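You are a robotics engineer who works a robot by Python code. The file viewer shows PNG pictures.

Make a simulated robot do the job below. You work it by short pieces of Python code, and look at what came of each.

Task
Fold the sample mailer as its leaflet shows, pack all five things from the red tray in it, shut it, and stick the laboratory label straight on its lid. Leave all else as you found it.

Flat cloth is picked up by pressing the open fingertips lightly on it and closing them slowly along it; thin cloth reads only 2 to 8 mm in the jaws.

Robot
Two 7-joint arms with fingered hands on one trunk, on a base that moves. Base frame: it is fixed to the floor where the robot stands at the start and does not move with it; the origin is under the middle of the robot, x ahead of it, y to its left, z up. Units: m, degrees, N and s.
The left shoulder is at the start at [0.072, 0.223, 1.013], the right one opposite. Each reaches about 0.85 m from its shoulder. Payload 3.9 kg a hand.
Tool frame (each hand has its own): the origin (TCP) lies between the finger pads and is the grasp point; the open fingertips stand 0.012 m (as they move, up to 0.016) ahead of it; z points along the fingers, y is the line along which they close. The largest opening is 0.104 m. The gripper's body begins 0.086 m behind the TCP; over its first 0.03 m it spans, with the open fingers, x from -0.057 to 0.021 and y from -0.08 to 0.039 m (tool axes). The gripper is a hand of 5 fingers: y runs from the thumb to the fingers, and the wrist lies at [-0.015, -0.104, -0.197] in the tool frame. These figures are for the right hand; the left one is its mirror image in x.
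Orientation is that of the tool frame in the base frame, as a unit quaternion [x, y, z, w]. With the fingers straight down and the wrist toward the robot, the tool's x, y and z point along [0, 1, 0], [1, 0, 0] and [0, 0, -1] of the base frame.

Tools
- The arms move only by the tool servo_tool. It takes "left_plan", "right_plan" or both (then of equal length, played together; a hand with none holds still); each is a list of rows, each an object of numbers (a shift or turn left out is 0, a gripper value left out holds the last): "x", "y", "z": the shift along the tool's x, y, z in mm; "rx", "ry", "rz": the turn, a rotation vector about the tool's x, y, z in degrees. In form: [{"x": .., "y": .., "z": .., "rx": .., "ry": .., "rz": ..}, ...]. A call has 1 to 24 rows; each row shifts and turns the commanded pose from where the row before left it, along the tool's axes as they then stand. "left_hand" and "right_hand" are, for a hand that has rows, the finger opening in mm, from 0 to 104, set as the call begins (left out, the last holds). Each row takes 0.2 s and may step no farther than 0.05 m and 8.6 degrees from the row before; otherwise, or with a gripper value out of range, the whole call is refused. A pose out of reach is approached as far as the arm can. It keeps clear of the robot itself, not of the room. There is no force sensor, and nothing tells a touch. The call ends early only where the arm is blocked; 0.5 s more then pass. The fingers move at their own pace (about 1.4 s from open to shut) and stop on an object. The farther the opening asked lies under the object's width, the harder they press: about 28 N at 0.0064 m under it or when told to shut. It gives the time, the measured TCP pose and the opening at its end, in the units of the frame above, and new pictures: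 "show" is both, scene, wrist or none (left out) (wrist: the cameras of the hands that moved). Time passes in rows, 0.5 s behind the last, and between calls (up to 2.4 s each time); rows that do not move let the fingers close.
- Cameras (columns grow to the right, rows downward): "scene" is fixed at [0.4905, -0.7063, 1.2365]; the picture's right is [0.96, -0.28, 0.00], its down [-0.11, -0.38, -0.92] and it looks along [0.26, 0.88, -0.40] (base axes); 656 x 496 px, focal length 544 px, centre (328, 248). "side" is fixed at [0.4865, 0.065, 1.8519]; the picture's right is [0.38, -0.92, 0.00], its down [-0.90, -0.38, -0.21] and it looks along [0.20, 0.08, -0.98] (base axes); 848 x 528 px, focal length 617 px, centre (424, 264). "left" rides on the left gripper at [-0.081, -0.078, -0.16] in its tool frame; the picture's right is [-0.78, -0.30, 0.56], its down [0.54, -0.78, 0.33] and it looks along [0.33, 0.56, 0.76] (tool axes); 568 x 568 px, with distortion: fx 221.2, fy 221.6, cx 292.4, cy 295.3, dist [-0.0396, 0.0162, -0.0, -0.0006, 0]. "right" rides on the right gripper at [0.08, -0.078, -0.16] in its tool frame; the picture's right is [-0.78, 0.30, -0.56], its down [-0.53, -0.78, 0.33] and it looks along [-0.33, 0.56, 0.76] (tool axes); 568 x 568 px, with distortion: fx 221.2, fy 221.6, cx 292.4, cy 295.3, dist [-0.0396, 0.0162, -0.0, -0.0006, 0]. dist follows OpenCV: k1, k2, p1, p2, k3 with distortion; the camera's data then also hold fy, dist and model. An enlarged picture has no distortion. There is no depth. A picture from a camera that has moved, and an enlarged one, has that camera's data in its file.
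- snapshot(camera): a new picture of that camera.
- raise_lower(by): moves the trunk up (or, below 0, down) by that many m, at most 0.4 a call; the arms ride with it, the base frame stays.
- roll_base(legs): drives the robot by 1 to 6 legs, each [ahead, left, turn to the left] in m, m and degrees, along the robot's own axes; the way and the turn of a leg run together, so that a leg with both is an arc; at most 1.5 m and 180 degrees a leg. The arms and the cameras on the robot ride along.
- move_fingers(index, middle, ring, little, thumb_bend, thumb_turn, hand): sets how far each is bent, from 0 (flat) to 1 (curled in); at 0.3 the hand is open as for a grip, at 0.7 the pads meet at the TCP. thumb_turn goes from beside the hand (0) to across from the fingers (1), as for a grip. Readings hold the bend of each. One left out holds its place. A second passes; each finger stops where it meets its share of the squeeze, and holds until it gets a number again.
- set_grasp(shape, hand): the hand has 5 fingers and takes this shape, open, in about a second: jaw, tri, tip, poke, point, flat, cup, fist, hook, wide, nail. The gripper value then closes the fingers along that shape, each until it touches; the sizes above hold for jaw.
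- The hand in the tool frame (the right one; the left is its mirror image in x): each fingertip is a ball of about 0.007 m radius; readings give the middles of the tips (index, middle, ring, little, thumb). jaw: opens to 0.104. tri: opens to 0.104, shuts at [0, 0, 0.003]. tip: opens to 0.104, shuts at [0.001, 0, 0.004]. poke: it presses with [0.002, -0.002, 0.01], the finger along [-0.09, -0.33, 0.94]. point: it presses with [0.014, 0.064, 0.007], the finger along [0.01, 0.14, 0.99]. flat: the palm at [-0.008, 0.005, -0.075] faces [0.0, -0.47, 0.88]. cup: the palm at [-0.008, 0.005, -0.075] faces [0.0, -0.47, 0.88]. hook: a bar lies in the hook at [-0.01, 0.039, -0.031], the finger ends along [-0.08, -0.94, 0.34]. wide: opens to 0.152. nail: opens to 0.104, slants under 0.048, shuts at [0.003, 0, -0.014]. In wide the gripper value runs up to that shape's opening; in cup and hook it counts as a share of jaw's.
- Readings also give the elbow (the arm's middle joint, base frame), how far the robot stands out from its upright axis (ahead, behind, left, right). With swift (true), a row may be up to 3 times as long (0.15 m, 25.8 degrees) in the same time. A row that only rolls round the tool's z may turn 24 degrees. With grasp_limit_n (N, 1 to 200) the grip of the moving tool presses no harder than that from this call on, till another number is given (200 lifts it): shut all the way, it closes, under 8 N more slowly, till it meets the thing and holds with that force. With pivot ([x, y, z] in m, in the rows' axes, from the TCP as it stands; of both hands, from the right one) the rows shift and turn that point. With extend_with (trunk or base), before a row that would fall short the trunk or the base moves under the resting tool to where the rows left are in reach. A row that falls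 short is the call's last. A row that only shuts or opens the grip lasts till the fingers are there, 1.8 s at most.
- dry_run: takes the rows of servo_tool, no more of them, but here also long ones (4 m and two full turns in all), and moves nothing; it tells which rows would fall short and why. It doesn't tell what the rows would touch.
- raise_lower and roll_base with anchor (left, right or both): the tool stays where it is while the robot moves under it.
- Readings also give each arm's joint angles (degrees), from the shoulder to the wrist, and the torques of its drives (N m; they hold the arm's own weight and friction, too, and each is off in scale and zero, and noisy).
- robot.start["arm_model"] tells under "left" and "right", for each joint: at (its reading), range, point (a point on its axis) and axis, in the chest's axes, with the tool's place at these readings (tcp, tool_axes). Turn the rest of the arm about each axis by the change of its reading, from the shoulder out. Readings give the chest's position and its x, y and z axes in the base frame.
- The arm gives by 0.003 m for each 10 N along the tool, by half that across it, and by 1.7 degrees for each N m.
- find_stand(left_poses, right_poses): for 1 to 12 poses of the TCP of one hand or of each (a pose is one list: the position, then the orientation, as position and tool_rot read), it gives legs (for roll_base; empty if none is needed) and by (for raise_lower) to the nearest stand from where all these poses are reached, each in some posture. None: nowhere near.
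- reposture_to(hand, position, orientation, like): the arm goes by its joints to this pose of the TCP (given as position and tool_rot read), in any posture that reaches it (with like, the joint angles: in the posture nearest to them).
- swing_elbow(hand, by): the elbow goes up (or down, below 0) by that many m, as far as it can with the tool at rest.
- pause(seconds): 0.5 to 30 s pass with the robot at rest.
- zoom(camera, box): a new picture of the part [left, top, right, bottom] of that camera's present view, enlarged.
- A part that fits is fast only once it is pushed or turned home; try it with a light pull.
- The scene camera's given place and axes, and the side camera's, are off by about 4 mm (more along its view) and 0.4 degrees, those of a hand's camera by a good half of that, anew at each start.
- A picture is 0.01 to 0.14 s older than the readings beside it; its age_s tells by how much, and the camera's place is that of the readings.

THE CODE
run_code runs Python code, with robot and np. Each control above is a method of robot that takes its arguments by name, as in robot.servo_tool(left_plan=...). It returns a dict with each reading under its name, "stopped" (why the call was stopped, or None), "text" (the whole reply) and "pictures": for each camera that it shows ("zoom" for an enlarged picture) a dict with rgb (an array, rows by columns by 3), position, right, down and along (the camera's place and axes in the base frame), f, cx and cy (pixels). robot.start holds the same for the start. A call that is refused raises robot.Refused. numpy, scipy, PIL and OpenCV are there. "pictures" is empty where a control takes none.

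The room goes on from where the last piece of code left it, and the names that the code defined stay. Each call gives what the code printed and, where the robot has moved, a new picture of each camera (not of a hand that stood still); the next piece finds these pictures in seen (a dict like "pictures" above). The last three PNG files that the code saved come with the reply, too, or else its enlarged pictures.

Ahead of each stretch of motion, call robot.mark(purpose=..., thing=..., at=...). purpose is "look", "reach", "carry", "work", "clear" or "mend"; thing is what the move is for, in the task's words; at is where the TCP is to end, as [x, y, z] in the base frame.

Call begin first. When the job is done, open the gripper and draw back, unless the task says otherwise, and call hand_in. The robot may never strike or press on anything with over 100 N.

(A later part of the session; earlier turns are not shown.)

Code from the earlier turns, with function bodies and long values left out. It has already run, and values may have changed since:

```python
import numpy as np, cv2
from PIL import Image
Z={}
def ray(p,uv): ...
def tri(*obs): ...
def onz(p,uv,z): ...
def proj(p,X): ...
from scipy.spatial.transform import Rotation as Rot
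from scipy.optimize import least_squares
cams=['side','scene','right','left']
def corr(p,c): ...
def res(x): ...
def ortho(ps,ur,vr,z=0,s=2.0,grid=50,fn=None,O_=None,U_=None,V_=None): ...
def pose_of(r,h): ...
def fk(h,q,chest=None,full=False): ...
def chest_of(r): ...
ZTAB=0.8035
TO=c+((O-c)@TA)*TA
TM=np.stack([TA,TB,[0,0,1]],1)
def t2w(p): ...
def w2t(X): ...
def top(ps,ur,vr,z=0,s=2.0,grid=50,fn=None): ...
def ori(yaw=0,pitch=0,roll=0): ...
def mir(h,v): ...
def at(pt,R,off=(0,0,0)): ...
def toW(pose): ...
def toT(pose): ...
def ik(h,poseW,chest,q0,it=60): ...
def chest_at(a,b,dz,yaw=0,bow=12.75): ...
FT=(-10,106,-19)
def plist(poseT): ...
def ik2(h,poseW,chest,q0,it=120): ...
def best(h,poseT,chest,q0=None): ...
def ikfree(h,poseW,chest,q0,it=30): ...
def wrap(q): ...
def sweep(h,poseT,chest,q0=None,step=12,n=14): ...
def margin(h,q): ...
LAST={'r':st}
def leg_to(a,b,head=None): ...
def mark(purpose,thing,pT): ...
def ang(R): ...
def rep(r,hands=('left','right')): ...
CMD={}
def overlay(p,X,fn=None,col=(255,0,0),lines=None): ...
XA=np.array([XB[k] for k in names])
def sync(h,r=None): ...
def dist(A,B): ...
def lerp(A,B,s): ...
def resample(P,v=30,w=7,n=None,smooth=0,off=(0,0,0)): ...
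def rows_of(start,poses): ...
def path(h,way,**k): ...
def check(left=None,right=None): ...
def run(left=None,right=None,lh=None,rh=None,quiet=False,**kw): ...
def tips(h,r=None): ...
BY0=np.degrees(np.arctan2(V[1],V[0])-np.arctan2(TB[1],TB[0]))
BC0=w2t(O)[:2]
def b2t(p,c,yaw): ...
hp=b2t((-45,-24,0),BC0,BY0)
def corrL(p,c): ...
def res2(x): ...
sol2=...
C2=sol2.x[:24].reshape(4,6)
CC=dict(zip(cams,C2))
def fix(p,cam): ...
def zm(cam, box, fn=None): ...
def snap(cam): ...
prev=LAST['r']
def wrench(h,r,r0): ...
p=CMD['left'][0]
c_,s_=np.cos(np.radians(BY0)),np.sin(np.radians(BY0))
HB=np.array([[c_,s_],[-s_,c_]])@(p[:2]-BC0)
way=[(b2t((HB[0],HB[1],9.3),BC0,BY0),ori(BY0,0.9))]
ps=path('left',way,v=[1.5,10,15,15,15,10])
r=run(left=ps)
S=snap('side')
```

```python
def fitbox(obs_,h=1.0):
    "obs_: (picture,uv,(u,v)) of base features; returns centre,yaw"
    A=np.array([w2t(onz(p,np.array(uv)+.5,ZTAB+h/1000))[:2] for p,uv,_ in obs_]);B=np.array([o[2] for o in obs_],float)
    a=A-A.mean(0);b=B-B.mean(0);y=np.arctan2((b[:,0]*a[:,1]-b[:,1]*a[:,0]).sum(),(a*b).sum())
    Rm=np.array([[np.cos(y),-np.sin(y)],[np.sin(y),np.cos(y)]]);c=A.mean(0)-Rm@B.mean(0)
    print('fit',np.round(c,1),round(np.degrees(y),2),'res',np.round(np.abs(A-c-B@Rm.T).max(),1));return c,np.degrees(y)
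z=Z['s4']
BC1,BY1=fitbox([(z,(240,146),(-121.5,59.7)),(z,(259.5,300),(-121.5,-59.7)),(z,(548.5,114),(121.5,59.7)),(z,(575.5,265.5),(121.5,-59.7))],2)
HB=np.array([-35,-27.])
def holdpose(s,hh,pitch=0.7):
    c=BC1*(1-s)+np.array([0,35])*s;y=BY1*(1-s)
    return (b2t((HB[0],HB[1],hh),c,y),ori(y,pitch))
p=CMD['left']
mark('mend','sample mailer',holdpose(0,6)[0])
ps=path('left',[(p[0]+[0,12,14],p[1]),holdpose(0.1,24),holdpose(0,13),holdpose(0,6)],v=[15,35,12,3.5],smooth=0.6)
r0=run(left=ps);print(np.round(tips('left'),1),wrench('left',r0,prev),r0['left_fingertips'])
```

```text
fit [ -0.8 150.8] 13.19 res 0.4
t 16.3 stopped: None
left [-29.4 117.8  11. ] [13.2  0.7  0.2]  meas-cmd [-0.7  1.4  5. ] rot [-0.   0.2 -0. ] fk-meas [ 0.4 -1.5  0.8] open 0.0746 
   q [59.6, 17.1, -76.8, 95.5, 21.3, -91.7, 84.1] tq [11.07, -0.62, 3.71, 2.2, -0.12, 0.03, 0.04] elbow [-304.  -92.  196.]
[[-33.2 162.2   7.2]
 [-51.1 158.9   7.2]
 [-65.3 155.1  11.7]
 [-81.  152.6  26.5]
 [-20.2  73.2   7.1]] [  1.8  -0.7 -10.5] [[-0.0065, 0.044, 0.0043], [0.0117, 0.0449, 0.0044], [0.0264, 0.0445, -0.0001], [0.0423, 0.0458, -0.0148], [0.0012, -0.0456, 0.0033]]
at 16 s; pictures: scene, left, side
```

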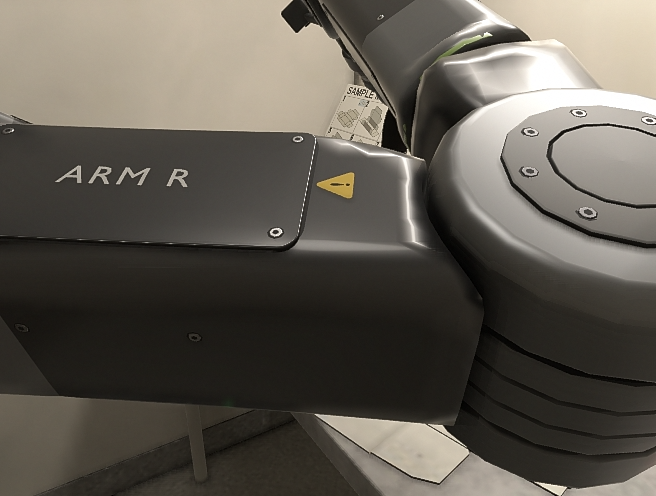

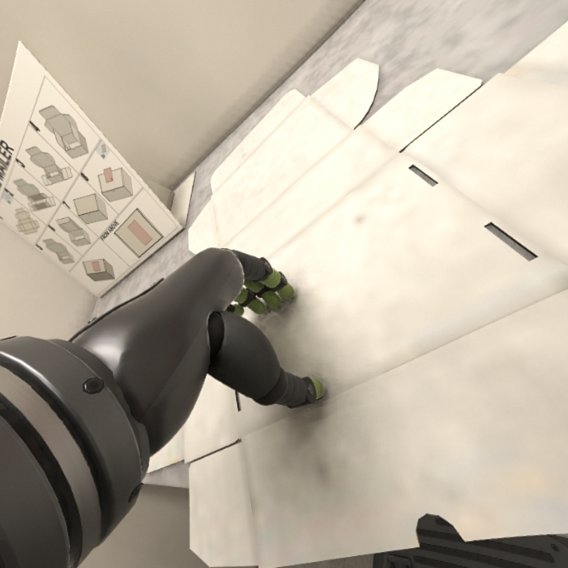

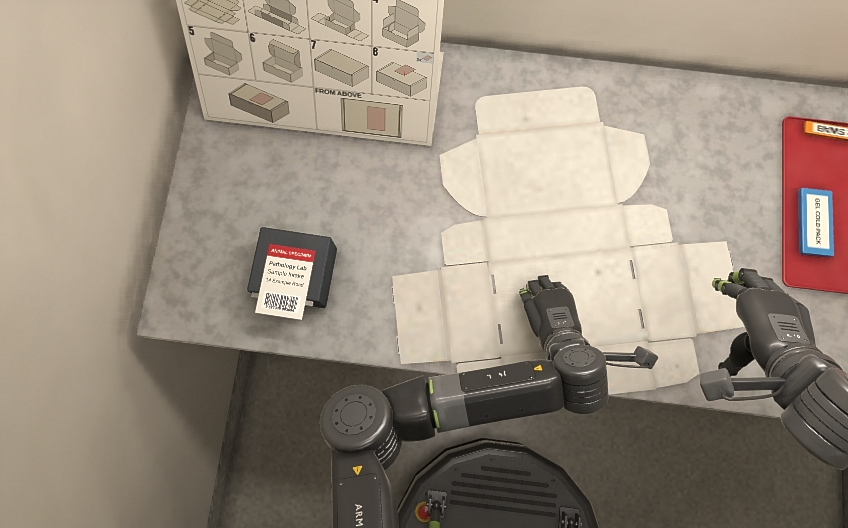

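```python
mark('work','sample mailer',holdpose(0.35,6.5)[0])
r=run(left=path('left',[holdpose(0.17,6.5),holdpose(0.35,6.5)],v=[7,10]));print(np.round(tips('left'),1),wrench('left',r,prev),r['left_fingertips'])
S=snap('side');top([S],(-400,400),(-200,620),z=2,s=1.3,grid=50,fn='a.png');
```

```text
t 17.9 stopped: None
left [-30.5  80.9  10.5] [ 8.8  0.6 -0.3]  meas-cmd [0.6 2.6 4. ] rot [-0.1 -0.3  0.2] fk-meas [ 0.3 -2.   1.7] open 0.0752 
   q [58.3, 20.8, -78.8, 104.8, 20.9, -92.8, 84.9] tq [10.36, 0.04, 3.63, 2.75, 0.26, -0.34, -0.21] elbow [-325. -106.  187.]
[[-30.8 125.4   6.7]
 [-48.9 123.5   6.5]
 [-63.4 120.9  10.9]
 [-79.4 119.6  25.6]
 [-22.   35.6   7.3]] [-0.3 -4.3 -9.1] [[-0.0065, 0.044, 0.0043], [0.0117, 0.0449, 0.0044], [0.0264, 0.0445, -0.0001], [0.0423, 0.0458, -0.0148], [-0.0015, -0.0461, 0.0027]]
at 18 s; pictures: scene, left, side, a.png
```

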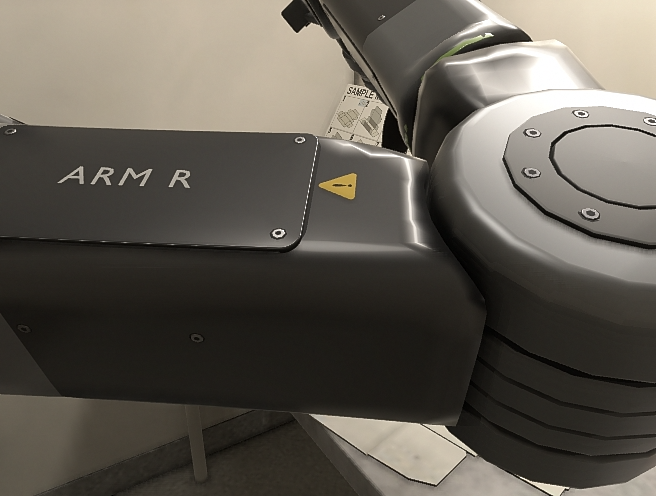

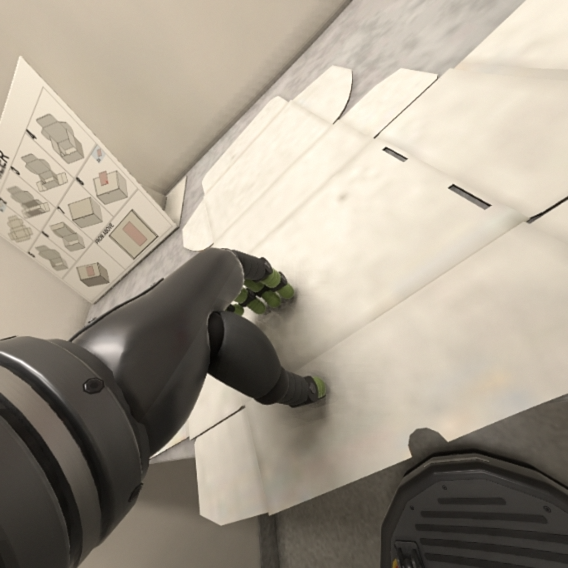

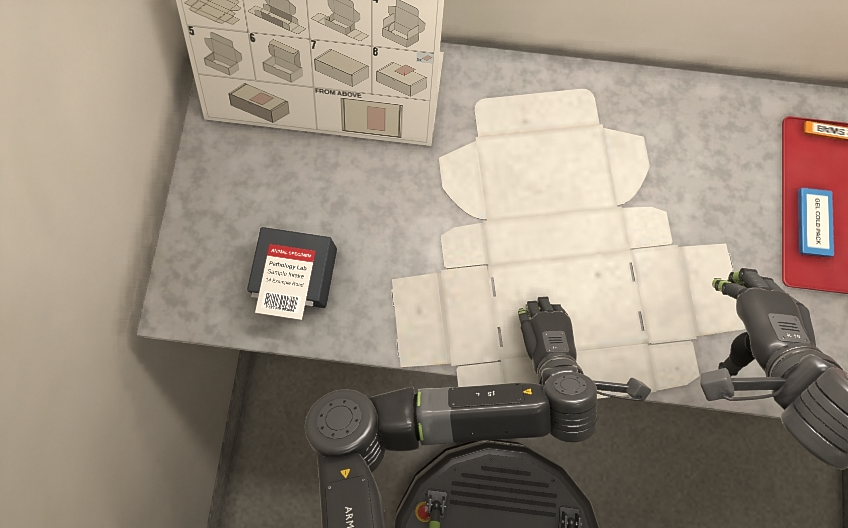

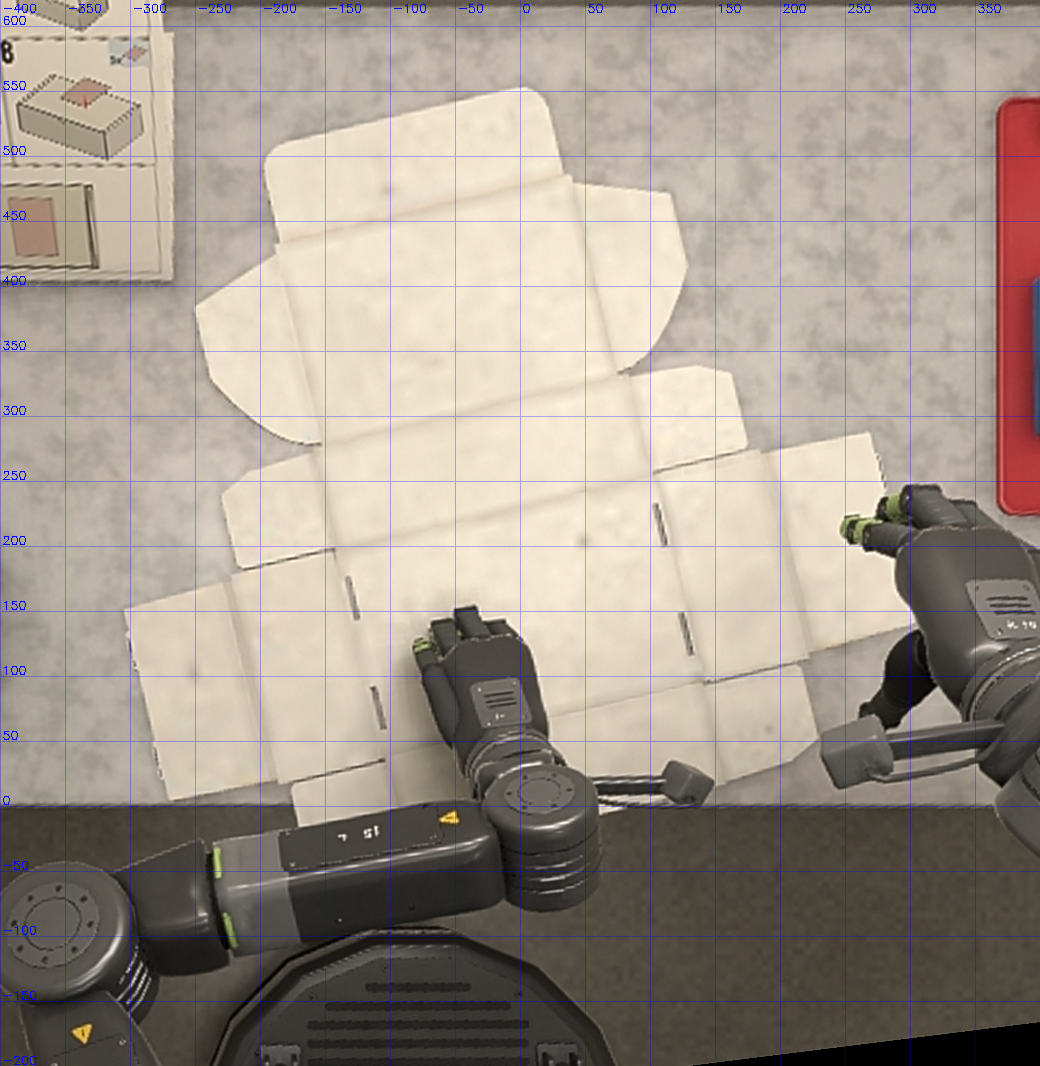

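```python
def res3(x): return np.concatenate([res2(x),[(x[24]-0.8038)/0.0004]])
sol3=least_squares(res3,sol2.x,loss='soft_l1',f_scale=2,x_scale=0.001)
C2=sol3.x[:24].reshape(4,6);CC=dict(zip(cams,C2))
print(np.round(C2[:,:3]*1000,1),np.round(np.degrees(C2[:,3:]),2),sol3.x[24],np.round((sol3.x[55:].reshape(-1,3)-XA).mean(0)*1000,1))
z=zm('side',[385,235,765,420],'a.png');Z['s5']=z
def dark_ends(z,c,yaw,h=0,which=((-1,1),(-1,-1),(1,1),(1,-1))):
    "finds the slots' middles near their expected places"
    out=[]
    for su,sv in which:
        g=b2t((121.5*su,43*sv,0),c,yaw);s=4
        im=ortho([z],(-16,16),(-30,30),z=h,s=s,grid=0,O_=t2w(g),U_=TM@b2t((1,0,0),(0,0),yaw),V_=TM@b2t((0,1,0),(0,0),yaw)).mean(2)
        w=np.clip(np.median(im)*0.85-im,0,None)>0;ys,xs=np.nonzero(w)
        if len(xs)<200: continue
        uv=(121.5*su+xs.mean()/s-16,43*sv+30-ys.mean()/s)
        X=t2w(b2t((uv[0],uv[1],h),c,yaw));out.append((z,proj(z,X)[0]-.5,(121.5*su,43*sv)))
    return fitbox(out,h)
BC,BY=dark_ends(z,(0,146),13.2)
def B(u,v,h): return b2t((u,v,h),BC,BY)
p=CMD['left'];HY=BY-25
mark('reach','sample mailer',B(-55,42,7))
ps=path('left',[(p[0]+[0,3,16],p[1]),(B(-55,42,26),ori(HY,0.7)),(B(-55,42,14),ori(HY,0.7)),(B(-55,42,7.5),ori(HY,0.7))],v=[12,25,10,3.5],w=6,smooth=0.6)
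check(left=ps)
r=run(left=ps,lh=30);print(np.round(tips('left'),1),r['left_fingertips'])
```

```text
[[ 0.4  0.4  2.4]
 [-5.3 -0.1  1.8]
 [ 0.4 -0.6  2.3]
 [ 0.7  1.4  2.5]] [[-0.07 -0.11  0.01]
 [-0.06  0.33  0.13]
 [-0.11  0.01 -0.04]
 [-0.12 -0.03 -0.08]] 0.8038984229869206 [ 1.5 -0.3 -2.6]
fit [ -0.5 146.1] 13.56 res 0.9
left every row is in reach
left 
t 20.2 stopped: None
left [-65.1 174.3  12.3] [-11.5   0.8   0.1]  meas-cmd [-1.2  0.2  4.8] rot [ 0.1  0.1 -0.1] fk-meas [ 0.2 -0.9  1. ] open 0.0312 
   q [63.9, 26.1, -76.6, 88.8, 34.3, -65.3, 54.9] tq [14.79, 0.01, 5.24, 1.39, -0.31, 0.11, -0.03] elbow [-352.  -97.  221.]
[[ -55.4  193.5    8.5]
 [ -71.6  197.8    8.3]
 [ -87.4  201.    12.8]
 [-102.8  206.4   24.5]
 [ -69.9  151.7    8.9]] [[-0.0057, 0.0207, 0.0041], [0.0111, 0.0217, 0.0043], [0.0272, 0.0217, -0.0001], [0.0434, 0.0241, -0.0118], [0.0002, -0.0231, 0.0031]]
at 20 s; pictures: scene, left, side, a.png
```

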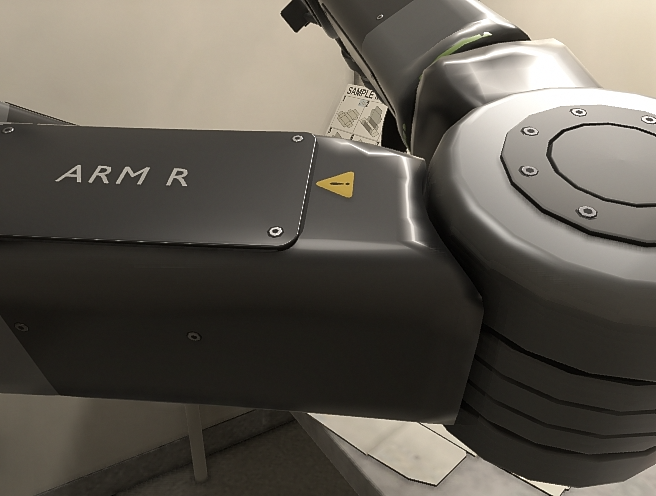

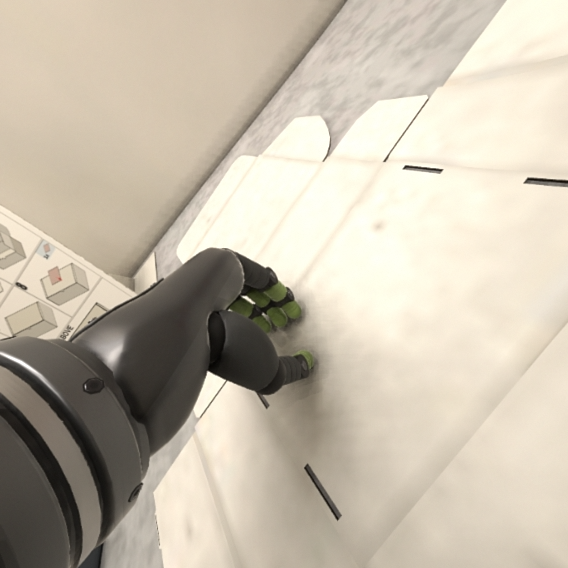

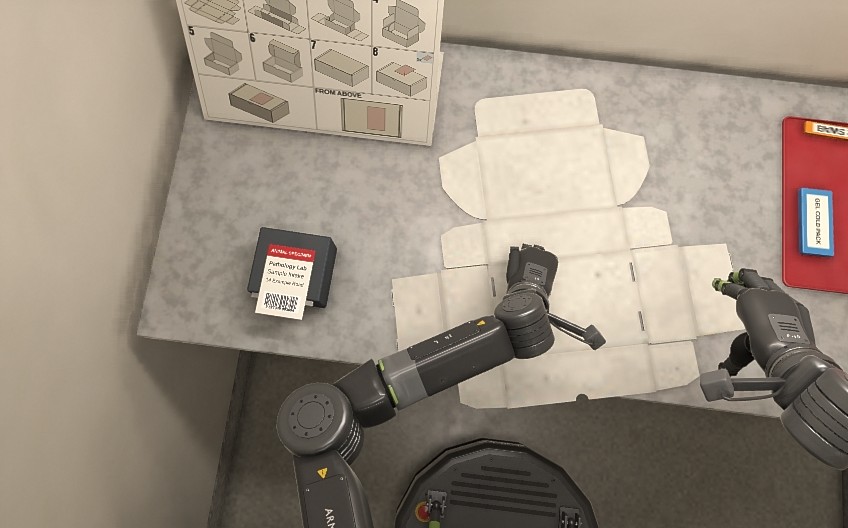

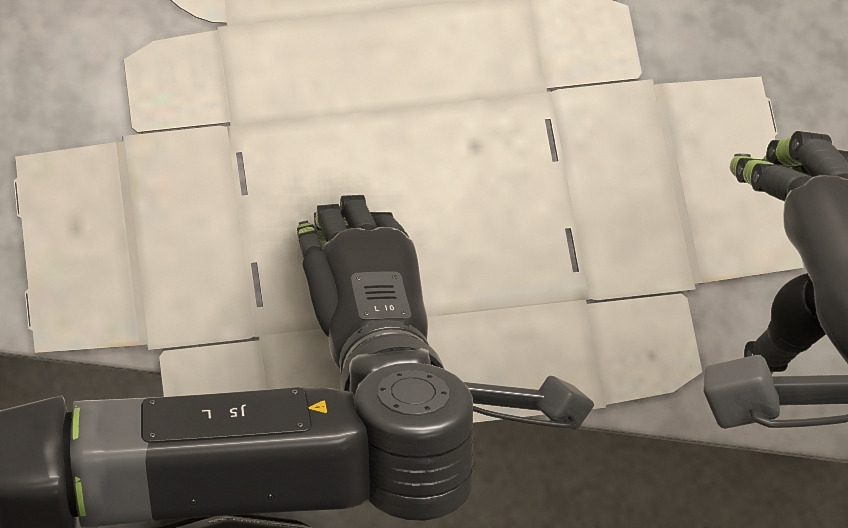

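```python
ch=chest_of(LAST['r'])
tgt=(np.array([190,-140,120.]),ori(45,5))
m,q,el=best('right',tgt,ch);print(m,q,el)
for n,pp in[('under',at((-45,-18,-14),ori(48,15),FT)),('up',at(B(20,-92,60),ori(50,5),FT))]:
    print(n,np.round(pp[0]),*best('right',pp,ch,q))
pl=plist(tgt)
mark('reach','front wall of the mailer',tgt[0])
try:
    r=robot.reposture_to(hand='right',position=pl[:3],orientation=pl[3:],like=[float(x) for x in q]);CMD['right']=tgt;rep(r)
    r=robot.set_grasp(shape='flat',hand='right');rep(r,['right']);print(r['right_fingertips'],r['right_bend'])
except robot.Refused as e: print('refused',e)
```

```text
-99 [ 13. 102. -34. 144.  47. -33.  38.] [ 544. -356.  422.]
under [ 21. -91. -60.] 18 [ 11.  39. -59. 125.   7. -45.  26.] [ 416. -314.  102.]
up [114. -13.  32.] 16 [ 32.  51. -50. 127.  48. -58.  11.] [ 467. -244.  179.]
refused it found no way there; nothing moved
at 20 s; pictures: scene, side
```

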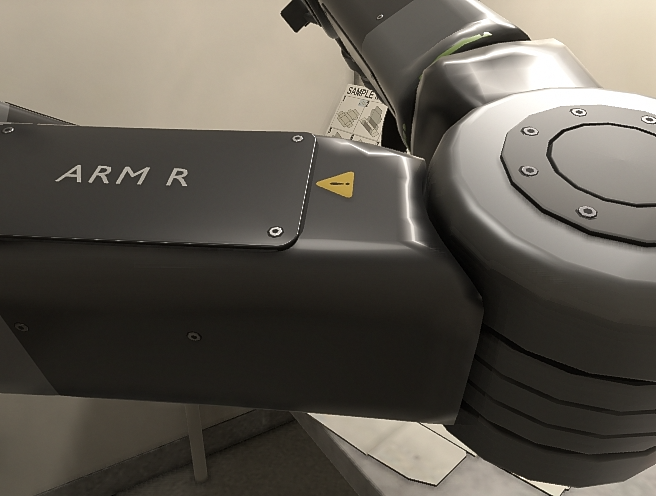

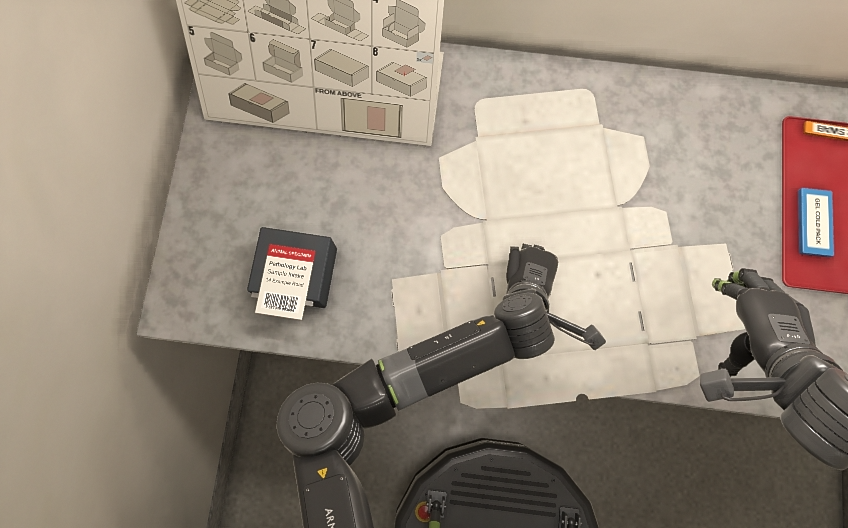

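```python
q0=np.array(LAST['r']['right_joint angles'])
for tg in[((200,-40,110),50,0),((220,-40,130),60,0),((170,-60,90),50,5),((250,0,150),50,10)]:
    tgt=(np.array(tg[0],float),ori(tg[1],tg[2]));m,q,el=best('right',tgt,ch);print(tg,m,q,el)
    print(np.round([w2t(fk('right',q0+(q-q0)*s,ch)[0]) for s in np.linspace(0,1,7)]).tolist())
```

```text
((200, -40, 110), 50, 0) 9 [ 35.  70. -38. 134.  72. -62.   6.] [ 525. -282.  264.]
[[144.0, 90.0, 263.0], [31.0, -5.0, 268.0], [-7.0, -44.0, 374.0], [39.0, 24.0, 447.0], [118.0, 114.0, 386.0], [176.0, 103.0, 230.0], [202.0, -38.0, 110.0]]
((220, -40, 130), 60, 0) 13 [ 35.  72. -32. 130.  86. -64. -12.] [ 530. -290.  277.]
[[144.0, 90.0, 263.0], [33.0, -7.0, 276.0], [2.0, -40.0, 396.0], [63.0, 40.0, 474.0], [154.0, 135.0, 406.0], [208.0, 118.0, 244.0], [221.0, -34.0, 134.0]]
((170, -60, 90), 50, 5) 4 [ 25.  68. -36. 140.  60. -56.  11.] [ 521. -297.  244.]
[[144.0, 90.0, 263.0], [32.0, -9.0, 256.0], [-12.0, -59.0, 348.0], [21.0, -7.0, 418.0], [86.0, 75.0, 366.0], [138.0, 71.0, 220.0], [167.0, -60.0, 93.0]]
((250, 0, 150), 50, 10) 17 [ 17.  76. -14. 126.  89. -53. -14.] [ 538. -322.  282.]
[[144.0, 90.0, 263.0], [43.0, -4.0, 273.0], [24.0, -29.0, 390.0], [100.0, 50.0, 467.0], [204.0, 141.0, 405.0], [259.0, 131.0, 256.0], [253.0, 0.0, 149.0]]
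at 20 s; pictures: none, as the robot has not moved
```

```python
for tg in[((215,-30,120),52,0),((250,0,150),50,10),((200,20,200),30,0)]:
    tgt=(np.array(tg[0],float),ori(tg[1],tg[2]));m,q,el=best('right',tgt,ch);pl=plist(tgt)
    mark('reach','front wall of the mailer',tgt[0])
    try:
        r=robot.reposture_to(hand='right',position=pl[:3],orientation=pl[3:],like=[float(x) for x in q]);CMD['right']=tgt;rep(r)
        r=robot.set_grasp(shape='flat',hand='right');rep(r,['right']);print(r['right_fingertips'],r['right_bend']);break
    except robot.Refused as e: print('refused',tg,e)
```

```text
t 25.6 stopped: None
left [-65.4 174.4  12.5] [-11.5   0.7   0.1]  meas-cmd [-1.5  0.3  5. ] rot [-0.   0.1 -0.1] fk-meas [-0.6 -1.   0.4] open 0.0307 
   q [63.9, 26.1, -76.6, 88.7, 34.3, -65.3, 54.8] tq [14.22, -0.2, 5.19, 2.2, -0.2, 0.3, 0.08] elbow [-352.  -97.  221.]
right [216.6 -29.1 120.1] [52.   0.1  0. ]  meas-cmd [1.6 0.9 0.1] rot [0.1 0.1 0. ] fk-meas [-0.8 -1.8  0.2] open 0.1036 
   q [34.8, 71.3, -34.9, 131.5, 77.8, -62.4, -1.0] tq [10.52, 7.5, 4.0, 1.5, 0.04, 0.69, -0.04] elbow [ 527. -283.  271.]
t 26.5 stopped: None
right [216.4 -29.2 120.2] [52.   0.1  0. ]  meas-cmd [1.4 0.8 0.2] rot [0.1 0.1 0. ] fk-meas [-0.7 -1.7  0.1] open 0.096 
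   q [34.8, 71.3, -34.9, 131.5, 77.8, -62.4, -1.0] tq [10.15, 8.12, 4.56, 0.95, 0.15, 0.94, -0.07] elbow [ 527. -283.  271.]
[[0.0121, 0.0953, -0.0238], [-0.0112, 0.1008, -0.0132], [-0.0322, 0.0937, -0.0203], [-0.0536, 0.0745, -0.033], [0.0489, 0.0515, -0.0447]] [0.01, 0.04, 0.03, 0.02, 0.33, 0.1]
at 27 s; pictures: scene, right, side
```

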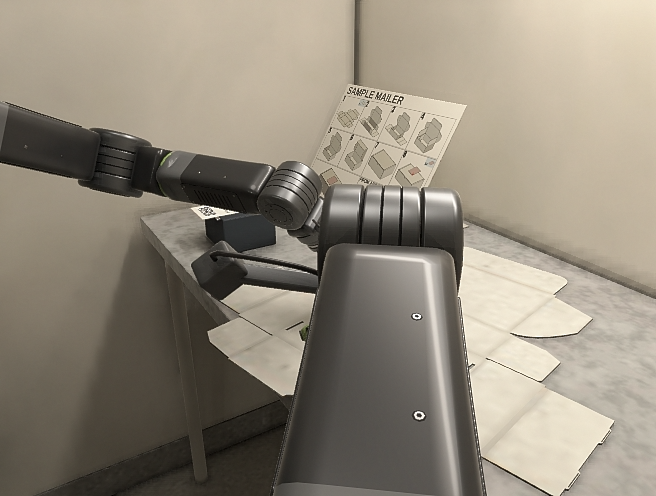

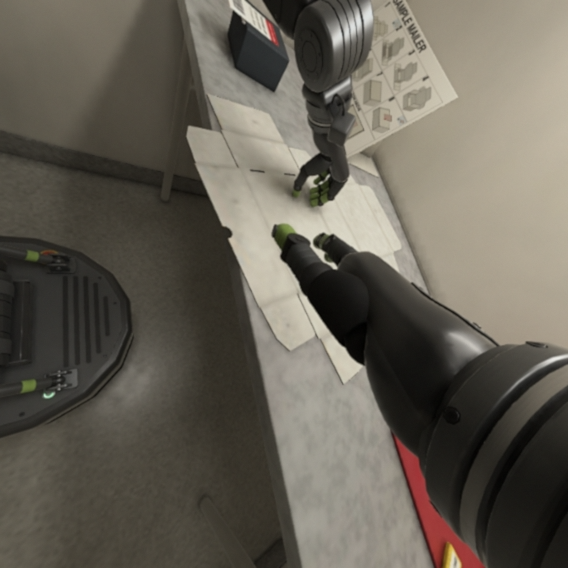

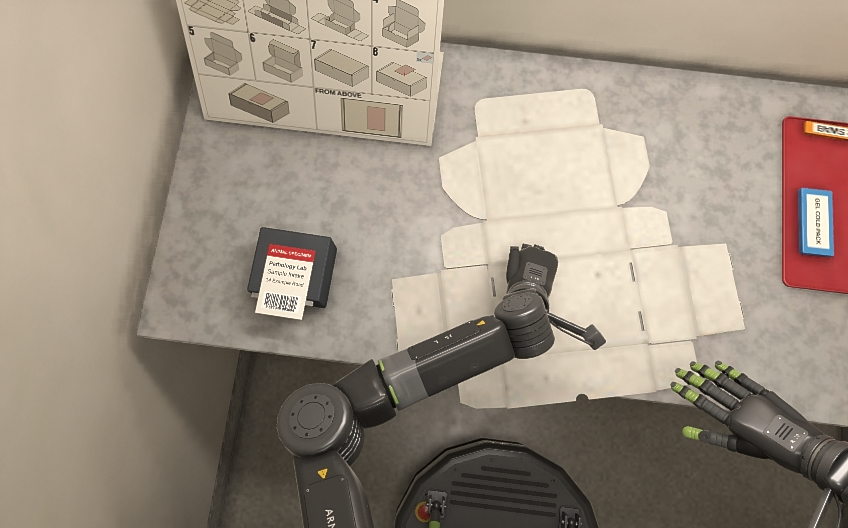

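```python
CMD['right']=(CMD['right'][0]+[0.9,0.4,0],CMD['right'][1])
def H(axis,pt,deg):
    R=Rot.from_rotvec(np.array(axis,float)*np.radians(deg)).as_matrix();M=np.eye(4);M[:3,:3]=R;M[:3,3]=np.array(pt,float)-R@np.array(pt,float);return M
ST=dict(a=BC[0],b=BC[1],yaw=BY,tilt=0,F=0,B=0,FL=0,FR=0,BL=0,BR=0,SL=0,SR=0,IL=0,IR=0,L=0,LL=0,LR=0,T=0)
def frames(s):
    M=np.eye(4);M[:3,:3]=Rot.from_euler('z',s['yaw'],degrees=True).as_matrix();M[:3,3]=[s['a'],s['b'],-1.5+s.get('dh',0)]
    M=H((1,0,0),(0,0,-3),s['tilt'])@M
    f={'base':M};f['F']=M@H((-1,0,0),(0,-81,0),s['F']);f['B']=M@H((1,0,0),(0,81,0),s['B']);f['L']=f['B']@H((1,0,0),(0,162,0),s['L']);f['T']=f['L']@H((1,0,0),(0,321,0),s['T'])
    for k,g in(('L',-1),('R',1)):
        ax=(0,-g,0)
        f['F'+k]=f['F']@H(ax,(125*g,0,0),s['F'+k]);f['B'+k]=f['B']@H(ax,(125*g,0,0),s['B'+k]);f['L'+k]=f['L']@H(ax,(116.5*g,0,0),s['L'+k])
        f['S'+k]=M@H(ax,(128.2*g,0,0),s['S'+k]);i1=s.get('G'+k,s['I'+k]/2)
        f['G'+k]=f['S'+k]@H(ax,(209.3*g,0,0),i1);f['I'+k]=f['G'+k]@H(ax,(215.9*g,0,0),s['I'+k]-i1)
    return f
POLY={'base':[(-128,-81),(128,-81),(128,81),(-128,81)],'F':[(-125.3,-81),(-125.3,-162),(-11,-162),(0,-151),(11,-162),(125.3,-162),(125.3,-81)],'B':[(-125.3,81),(125.3,81),(125.3,162),(-125.3,162)],
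'L':[(-117,162),(117,162),(117,320.6),(-117,320.6)],'T':[(-112,321),(112,321),(112,376),(106,390),(92,396),(-92,396),(-106,390),(-112,376)]}
for k,g in(('L',-1),('R',1)):
    ear=[(125,85),(198,85),(201.6,89),(201.6,144),(177,156),(125,160)]
    POLY['B'+k]=[(u*g,v) for u,v in ear];POLY['F'+k]=[(u*g,-v) for u,v in ear]
    POLY['L'+k]=[(u*g,v) for u,v in[(117,165),(130,168),(148,179),(168,200),(188.2,231.8),(188.2,289),(117,315)]]
    POLY['S'+k]=[(u*g,v) for u,v in[(128,-82.6),(209.4,-82.6),(209.4,82.6),(128,82.6)]]
    POLY['G'+k]=[(u*g,v) for u,v in[(209.4,-78.5),(216,-78.5),(216,78.5),(209.4,78.5)]]
    POLY['I'+k]=[(u*g,v) for u,v in[(216,-78.5),(294.3,-75.4),(294.3,75.4),(216,78.5)]]
def PP(s,k,u,v,w=0): return (frames(s)[k]@np.array([u,v,w,1.]))[:3]
def draw(p,s,fn=None,w=1.5,only=None,extra=None,scale=1):
    im=p['rgb'].copy();f=frames(s)
    if scale!=1: im=cv2.resize(im,None,fx=scale,fy=scale,interpolation=cv2.INTER_CUBIC)
    for k,poly in POLY.items():
        if only and k not in only: continue
        P=np.array([(u,v,w,1.) for u,v in poly+poly[:1]])@f[k].T
        Q=np.concatenate([np.linspace(a,b,8) for a,b in zip(P[:-1,:3],P[1:,:3])]);X=TO+Q@TM.T/1000
        d=(X-p['position']);ok=(d@p['along'])>0.25*np.linalg.norm(d,axis=1);uv=proj(p,X)*scale-.5
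        for i in range(len(uv)-1):
            if ok[i] and ok[i+1]: cv2.line(im,tuple((uv[i]*16).astype(int)),tuple((uv[i+1]*16).astype(int)),(255,0,0),1,cv2.LINE_AA,4)
    if extra is not None:
        for u,v in proj(p,TO+np.array(extra)@TM.T/1000)*scale-.5: cv2.circle(im,(int(u),int(v)),2,(0,0,255),-1)
    if fn: Image.fromarray(im).save(fn)
    return im
MCP=np.array([(10,22,-75),(-10,27,-76),(-29,24,-76),(-46,17,-78)],float);LEN=np.array([(46,25,18.5),(50,28,19.5),(46,25,18.5),(38,20,16)],float)
def chain(m,L,t):
    d=t-m;D=np.linalg.norm(d)
    ks=np.radians(np.linspace(0,120,121));ex=L[0]+L[1]*np.cos(ks)+L[2]*np.cos(1.7*ks);ey=L[1]*np.sin(ks)+L[2]*np.sin(1.7*ks)
    i=np.argmin(np.abs(np.hypot(ex,ey)-D));k=ks[i];a0=-np.arctan2(ey[i],ex[i]);e1=d/D;e2=np.cross([1,0,0],e1);e2/=np.linalg.norm(e2)
    p1=m+L[0]*(np.cos(a0)*e1+np.sin(a0)*e2);p2=p1+L[1]*(np.cos(a0+k)*e1+np.sin(a0+k)*e2);return p1,p2
def handmodel(h,ft):
    "spheres in the tool frame; ft: five tips in mm, in that hand's own axes"
    ft=np.array([mir(h,t) for t in ft]);S=[];N=[]
    def cap(n,a,b,r1,r2):
        k=max(2,int(np.linalg.norm(np.array(b,float)-a)/6)+1)
        for s in np.linspace(0,1,k): S.append(list(np.array(a,float)*(1-s)+np.array(b,float)*s)+[r1*(1-s)+r2*s]);N.append(n)
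    for i,n in enumerate(('idx','mid','ring','lit')):
        p1,p2=chain(MCP[i],LEN[i],ft[i]);cap(n+'P',MCP[i],p1,10,8.5);cap(n+'M',p1,p2,8.5,7.5);cap(n+'T',p2,ft[i],7.5,7)
        cap('palm',MCP[i]+[0,-6,-4],(MCP[i][0]*0.6-6,-45,-114),12,20)
    b=np.array([8,-30,-90.]);d=ft[4]-b;mid=b+d*0.75+np.array([0,-1,0])*np.sqrt(max(0,97**2-d@d))*0.33
    cap('thB',b,(b+mid)/2,16,12);cap('thP',(b+mid)/2,mid,10,8.5);cap('thT',mid,ft[4],8,7)
    cap('wrist',(-15,-72,-152),(-15,-104,-197),36,55);cap('cam',(20,-85,-175),(86,-86,-172),10,10);cap('cam',(84,-84,-170),(86,-88,-174),23,23)
    S=np.array(S)
    if h=='left': S[:,0]*=-1
    return S,np.array(N)
def HM(h): return handmodel(h,np.array(LAST['r'][h+'_fingertips'])*1000)
def polydist(P,poly):
    A=np.array(poly,float);Bq=np.roll(A,-1,0);E=Bq-A
    t=np.clip(((P[:,None,:2]-A)*E).sum(2)/(E*E).sum(1),0,1);d=np.linalg.norm(P[:,None,:2]-A-t[...,None]*E,axis=2).min(1)
    x,y=P[:,0:1],P[:,1:2];ins=(((A[:,1]>y)!=(Bq[:,1]>y))&(x<E[:,0]*(y-A[:,1])/(E[:,1]+1e-12)+A[:,0])).sum(1)%2==1
    return np.hypot(np.where(ins,0,d),P[:,2])
def clear(hm,pose,s,thr=6,other=None):
    S,N=hm;C_=pose[0]+S[:,:3]@pose[1].T;f=frames(s);out=[]
    for k,poly in POLY.items():
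        P=(C_-f[k][:3,3])@f[k][:3,:3];d=polydist(P,poly)-S[:,3]-1.5;i=d.argmin()
        if d[i]<thr: out.append('%s:%s %.0f'%(k,N[i],d[i]))
    db=np.maximum(-C_[:,1],0);dz=np.maximum(np.maximum(C_[:,2]+3,-38-C_[:,2]),0);d=np.hypot(db,dz)-S[:,3];i=d.argmin()
    if d[i]<thr: out.append('table:%s %.0f'%(N[i],d[i]))
    if other is not None:
        (S2,N2),p2=other;C2_=p2[0]+S2[:,:3]@p2[1].T;d=np.linalg.norm(C_[:,None]-C2_[None],axis=2)-S[:,3:4]-S2[:,3];i,j=np.unravel_index(d.argmin(),d.shape)
        if d[i,j]<30: out.append('OTHER %s-%s %.0f'%(N[i],N2[j],d[i,j]))
    return out
def hpts(h):
    S,N=HM(h);p,R=toT(pose_of(LAST['r'],h));return p+S[:,:3]@R.T
draw(zm('side',[400,230,848,510]),ST,'a.png',extra=np.vstack([hpts('left'),hpts('right')]))
draw(zm('right',[180,60,420,300]),ST,'b.png',extra=np.vstack([hpts('left')]));
```

```text
at 27 s; pictures: a.png, b.png
```

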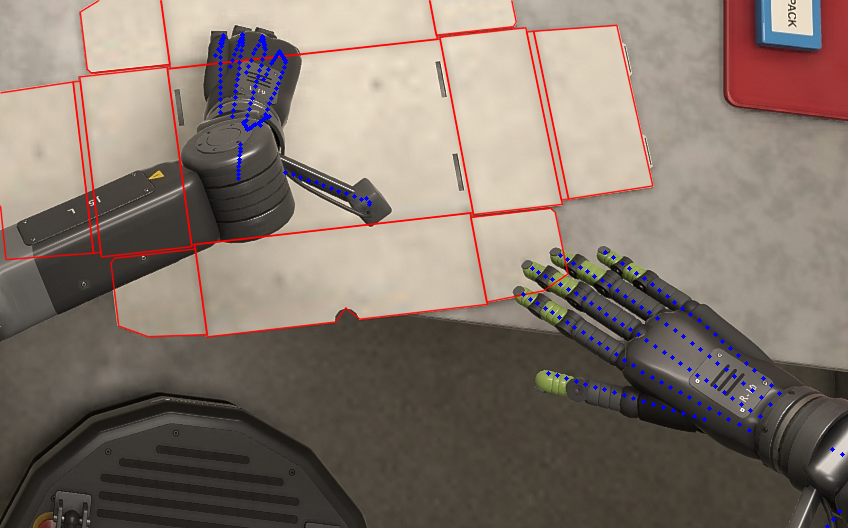

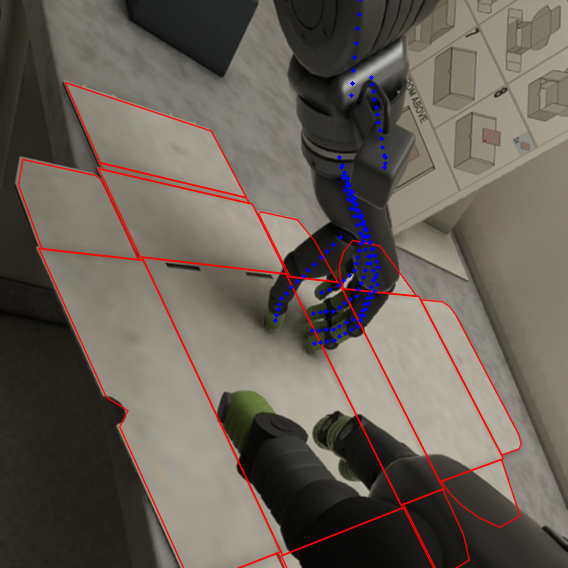

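```python
def touch(hm,R,off,s,k,u,v,side=-1,gap=0,parts=None):
    "pose with tool point off over (u,v) of panel k, the hand just touching the panel from the given side"
    S,N=hm;f=frames(s)[k];n=f[:3,2]*side;p0=(f@np.array([u,v,0,1.]))[:3]-R@np.array(off,float)
    if parts: S=S[[any(x.startswith(y) for y in parts) for x in N]]
    for w in np.arange(70,-20,-0.25):
        P=(p0+n*w+S[:,:3]@R.T-f[:3,3])@f[:3,:3]
        if (polydist(P,POLY[k])-S[:,3]-1.5).min()<=gap: break
    return p0+n*w,R
hR=HM('right');MT=np.array(LAST['r']['right_fingertips'][1])*1000
oL=(HM('left'),toT(pose_of(LAST['r'],'left')))
def W(**k): d=dict(ST);d.update(k);return d
way=[at((40,-95,20),ori(48,12),MT),at((-45,-72,-27),ori(44,15),MT),at((-64,-27,-26),ori(44,15),MT)];sts=[ST]*3
for al,u,rho,pi in[(0,-102,78,15),(12,-102,76,15),(25,-92,68,14),(40,-72,62,12),(55,-48,58,9),(70,-25,56,6),(85,-8,56,3),(98,0,56,1),(110,0,56,0)]:
    s=W(F=al);way.append(touch(hR,ori(44,pi),MT,s,'F',u,-81-rho));sts.append(s)
q=np.array(LAST['r']['right_joint angles']);ch=chest_of(LAST['r'])
for p,s in zip(way,sts):
    m,q,el=best('right',p,ch,q);print(s['F'],np.round(p[0]+p[1]@MT),clear(hR,p,s,other=oL),m,q)
ps=path('right',way,v=[35,25,15]+[10]*9,smooth=0.5,off=MT);print(len(ps));check(right=ps)
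for p in ps[:12]: print(np.round(p[0]+p[1]@MT),clear(hR,p,ST,other=oL))
```

```text
0 [ 40. -95.  20.] [] -99 [ -3.  61. -52. 144.   4. -43.  32.]
0 [-45. -72. -27.] [] 13 [  2.  38. -62. 130. -11. -49.  35.]
0 [-64. -27. -26.] ['F:litT -1'] 19 [ 12.  35. -66. 125.  -5. -50.  36.]
0 [-62. -32. -22.] ['F:litT -0'] 17 [ 14.  36. -68. 126.  -6. -51.  38.]
12 [-62. -33.  -4.] ['F:litT -0'] 14 [ 16.  37. -69. 129.  -5. -55.  39.]
25 [-55. -22.  10.] ['F:litT -0'] 12 [ 20.  38. -69. 131.   0. -57.  39.]
40 [-38.  -6.  26.] ['F:litT -0'] 10 [ 26.  41. -69. 133.   8. -60.  39.]
55 [-18.  12.  38.] ['F:ringT -0'] 10 [ 34.  45. -69. 134.  18. -61.  39.]
70 [ 2. 30. 46.] ['F:ringT -0'] 10 [ 42.  48. -71. 133.  27. -61.  39.]
85 [15. 48. 53.] ['F:ringT -0'] 12 [ 50.  49. -73. 131.  36. -61.  38.]
98 [19. 64. 56.] ['F:ringT -0'] 15 [ 56.  49. -76. 128.  41. -61.  37.]
110 [16. 77. 55.] ['F:ringT -0'] 18 [ 60.  48. -78. 125.  44. -61.  36.]
32
right right hand would fall short: row 3, 4, 5, 6 (row 3: joint 4 at its end (1 is at the shoulder); short by 0.036 m and 2.0 degrees; another posture of the arm reaches the last pose; with extend_with the robot looks for a place from which the rows are in reach)
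right 
[126.  18. 114.] []
[109.  -4.  95.] []
[ 91. -27.  76.] []
[ 74. -50.  57.] []
[ 57. -73.  38.] []
[ 39. -91.  21.] []
[ 19. -89.   8.] []
[ -2. -84.  -3.] []
[-23. -78. -15.] []
[-42. -71. -25.] []
[-50. -59. -27.] []
[-56. -46. -26.] []
at 27 s; pictures: scene, side
```

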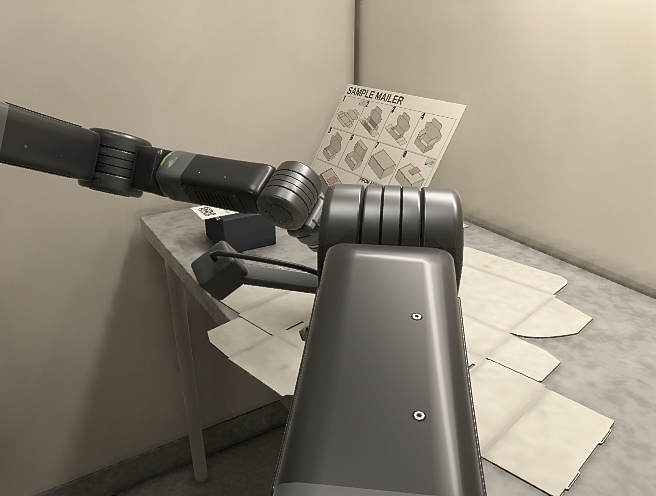

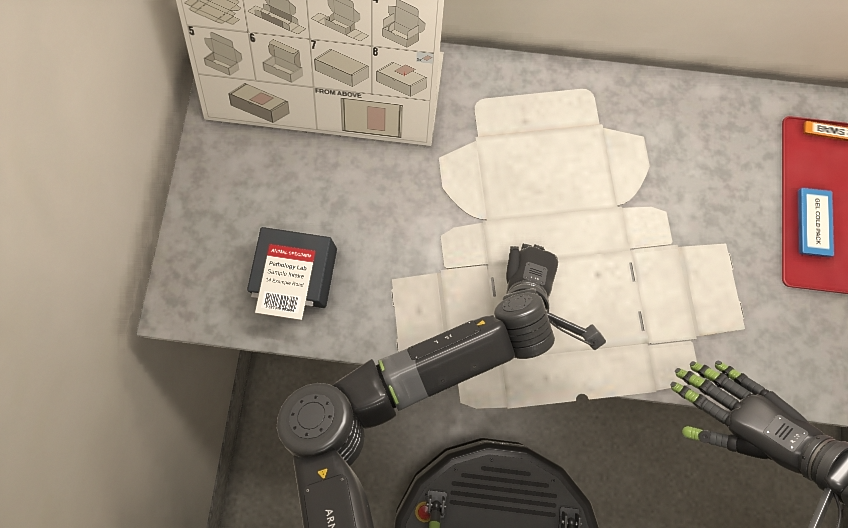

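```python
way=[at((45,-15,48),ori(58,12,8),MT),at((-10,-62,2),ori(55,18,14),MT),at((-50,-66,-22),ori(48,17,16),MT),at((-66,-24,-20),ori(42,15,16),MT)];sts=[ST]*4
for al,u,rho,pi,ro in[(0,-104,74,15,16),(12,-104,73,15,15),(25,-94,66,14,12),(40,-72,61,12,9),(55,-48,58,9,6),(70,-25,57,6,3),(85,-8,56,3,0),(98,0,56,1,0),(110,0,56,0,0)]:
    s=W(F=al);way.append(touch(hR,ori(42,pi,ro),MT,s,'F',u,-81-rho));sts.append(s)
q=np.array(LAST['r']['right_joint angles'])
for p,s in zip(way,sts):
    m,q,el=best('right',p,ch,q);print(s['F'],np.round(p[0]+p[1]@MT),clear(hR,p,s,other=oL),m,q)
ps=path('right',way,v=[35,30,25,15]+[10]*9,smooth=0.5,off=MT);print(len(ps));check(right=ps)
for p in ps[:15]: print(np.round(p[0]+p[1]@MT),clear(hR,p,ST,other=oL))
```

```text
0 [ 45. -15.  48.] [] 13 [ 20.  62. -48. 130.  62. -39.  -2.]
0 [-10. -62.   2.] [] 15 [  7.  53. -53. 128.  38. -29.  11.]
0 [-50. -66. -22.] [] 17 [  2.  41. -54. 126.  18. -35.  25.]
0 [-66. -24. -20.] ['F:idxT -3', 'FL:idxT 2'] 20 [  9.  35. -58. 124.  12. -43.  35.]
0 [-65. -29. -19.] ['F:midM -0', 'FL:idxT 5'] 19 [ 12.  37. -62. 124.   9. -43.  40.]
12 [-65. -29.  -0.] ['F:ringM -0'] 16 [ 16.  38. -64. 128.   8. -46.  43.]
25 [-58. -18.  14.] ['F:ringM -0'] 14 [ 21.  40. -66. 130.  10. -51.  44.]
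40 [-39.  -2.  29.] ['F:ringT -0'] 11 [ 27.  43. -67. 132.  15. -55.  44.]
55 [-18.  13.  39.] ['F:ringT -0'] 10 [ 35.  46. -69. 133.  22. -58.  43.]
70 [ 2. 30. 48.] ['F:ringT -0'] 10 [ 43.  48. -71. 133.  28. -61.  42.]
85 [15. 49. 53.] ['F:ringT -0'] 12 [ 51.  49. -74. 132.  34. -63.  41.]
98 [19. 64. 55.] ['F:ringT -0'] 15 [ 57.  48. -77. 129.  39. -63.  40.]
110 [16. 77. 54.] ['F:ringT -0'] 18 [ 60.  47. -79. 126.  42. -62.  40.]
30
right every row is in reach
right 
[119.  27. 112.] []
[95. 14. 91.] []
[71. -0. 70.] []
[ 47. -14.  50.] []
[ 27. -30.  33.] []
[  8. -47.  17.] []
[-11. -60.   2.] []
[-32. -64. -11.] []
[-50. -62. -21.] []
[-56. -50. -21.] []
[-62. -36. -21.] ['F:midT 6']
[-65. -27. -19.] ['F:midM -1', 'FL:idxT 5']
[-65. -29. -13.] ['F:midT -5', 'FL:idxT 6']
[-65. -29.  -3.] ['F:litT -8']
[-62. -25.   5.] ['F:ringT -2']
at 27 s; pictures: scene, side
```

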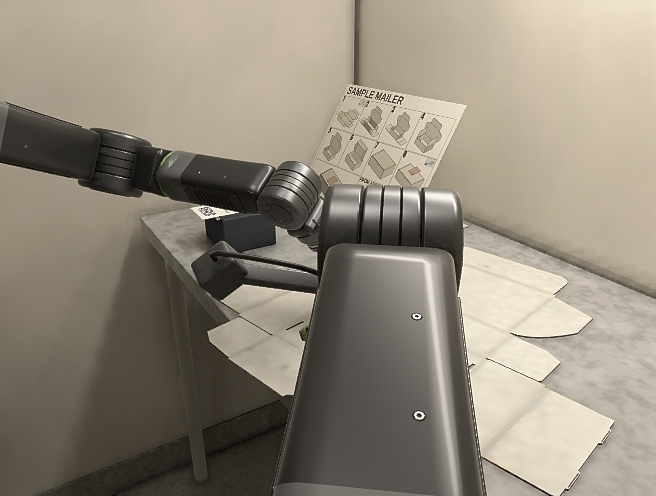

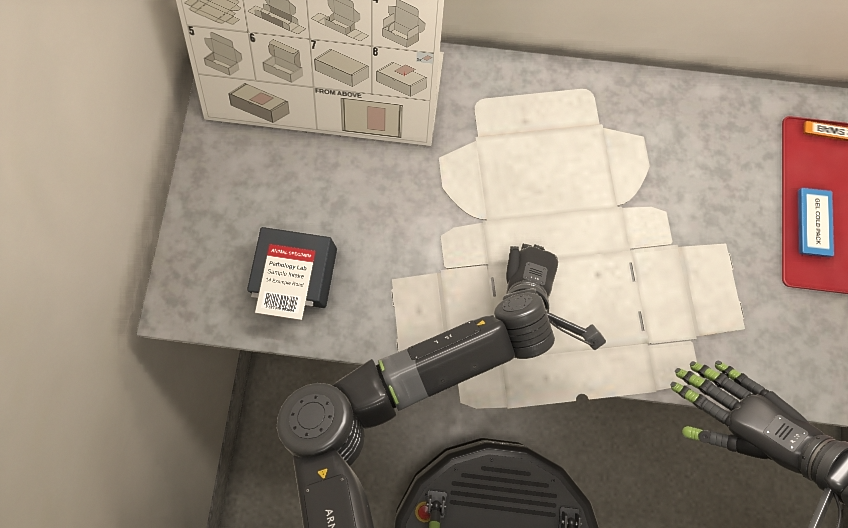

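```python
way=[at((45,-15,48),ori(58,12,8),MT),at((-10,-62,2),ori(55,18,10),MT),at((-48,-64,-25),ori(48,17,11),MT),at((-64,-24,-26),ori(42,15,11),MT)];sts=[ST]*4
for al,u,rho,pi,ro in[(2,-102,70,15,11),(14,-102,69,15,11),(27,-92,63,14,10),(42,-70,60,12,8)]:
    s=W(F=al);way.append(touch(hR,ori(42,pi,ro),MT,s,'F',u,-81-rho));sts.append(s)
for p,s in zip(way,sts): print(s['F'],np.round(p[0]+p[1]@MT),clear(hR,p,s,other=oL))
ps=path('right',way,v=[35,30,25,15]+[10]*4,smooth=0.5,off=MT);print(len(ps))
bad=[c for p in ps for c in clear(hR,p,ST,thr=2) if c.startswith('table')];print(bad)
if not bad:
    mark('work','front wall of the mailer',way[-1][0])
    r=run(right=ps);rep(r,['left'])
    ST['F']=42
    draw(zm('side',[400,230,848,510]),ST,'a.png');draw(zm('right',[130,60,430,360]),ST,'b.png')
```

```text
0 [ 45. -15.  48.] []
0 [-10. -62.   2.] []
0 [-48. -64. -25.] []
0 [-64. -24. -26.] ['F:midM 3']
2 [-64. -25. -19.] ['F:ringM -0', 'FL:idxT 5']
14 [-64. -25.  -0.] ['F:ringM -0']
27 [-56. -15.  15.] ['F:ringM -0']
42 [-37.  -0.  30.] ['F:ringT -0']
20
[]
t 31.1 stopped: None
right [ 14.2 -84.5  -4. ] [42.1 11.7  7.9]  meas-cmd [-1.  -2.4 -1.6] rot [-0.1 -0.3  0.1] fk-meas [0.1 0.2 1.9] open 0.096 
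   q [3.6, 28.0, -40.2, 132.3, 20.1, -63.3, 14.7] tq [9.47, 1.38, 2.34, 6.72, -0.63, 1.86, -0.03] elbow [ 361. -342.   73.]
t 31.1 stopped: None
left [-62.8 175.2  15.5] [-11.5   1.1  -0.1]  meas-cmd [1.  1.2 8. ] rot [ 0.3 -0.2 -0.1] fk-meas [-2.5 -0.4  3.4] open 0.0322 
   q [64.2, 26.0, -76.3, 88.7, 34.6, -65.4, 54.7] tq [9.51, 0.68, 2.07, 1.07, 0.42, -0.73, -0.15] elbow [-353. -100.  223.]
at 31 s; pictures: scene, right, left, side, a.png, b.png
```

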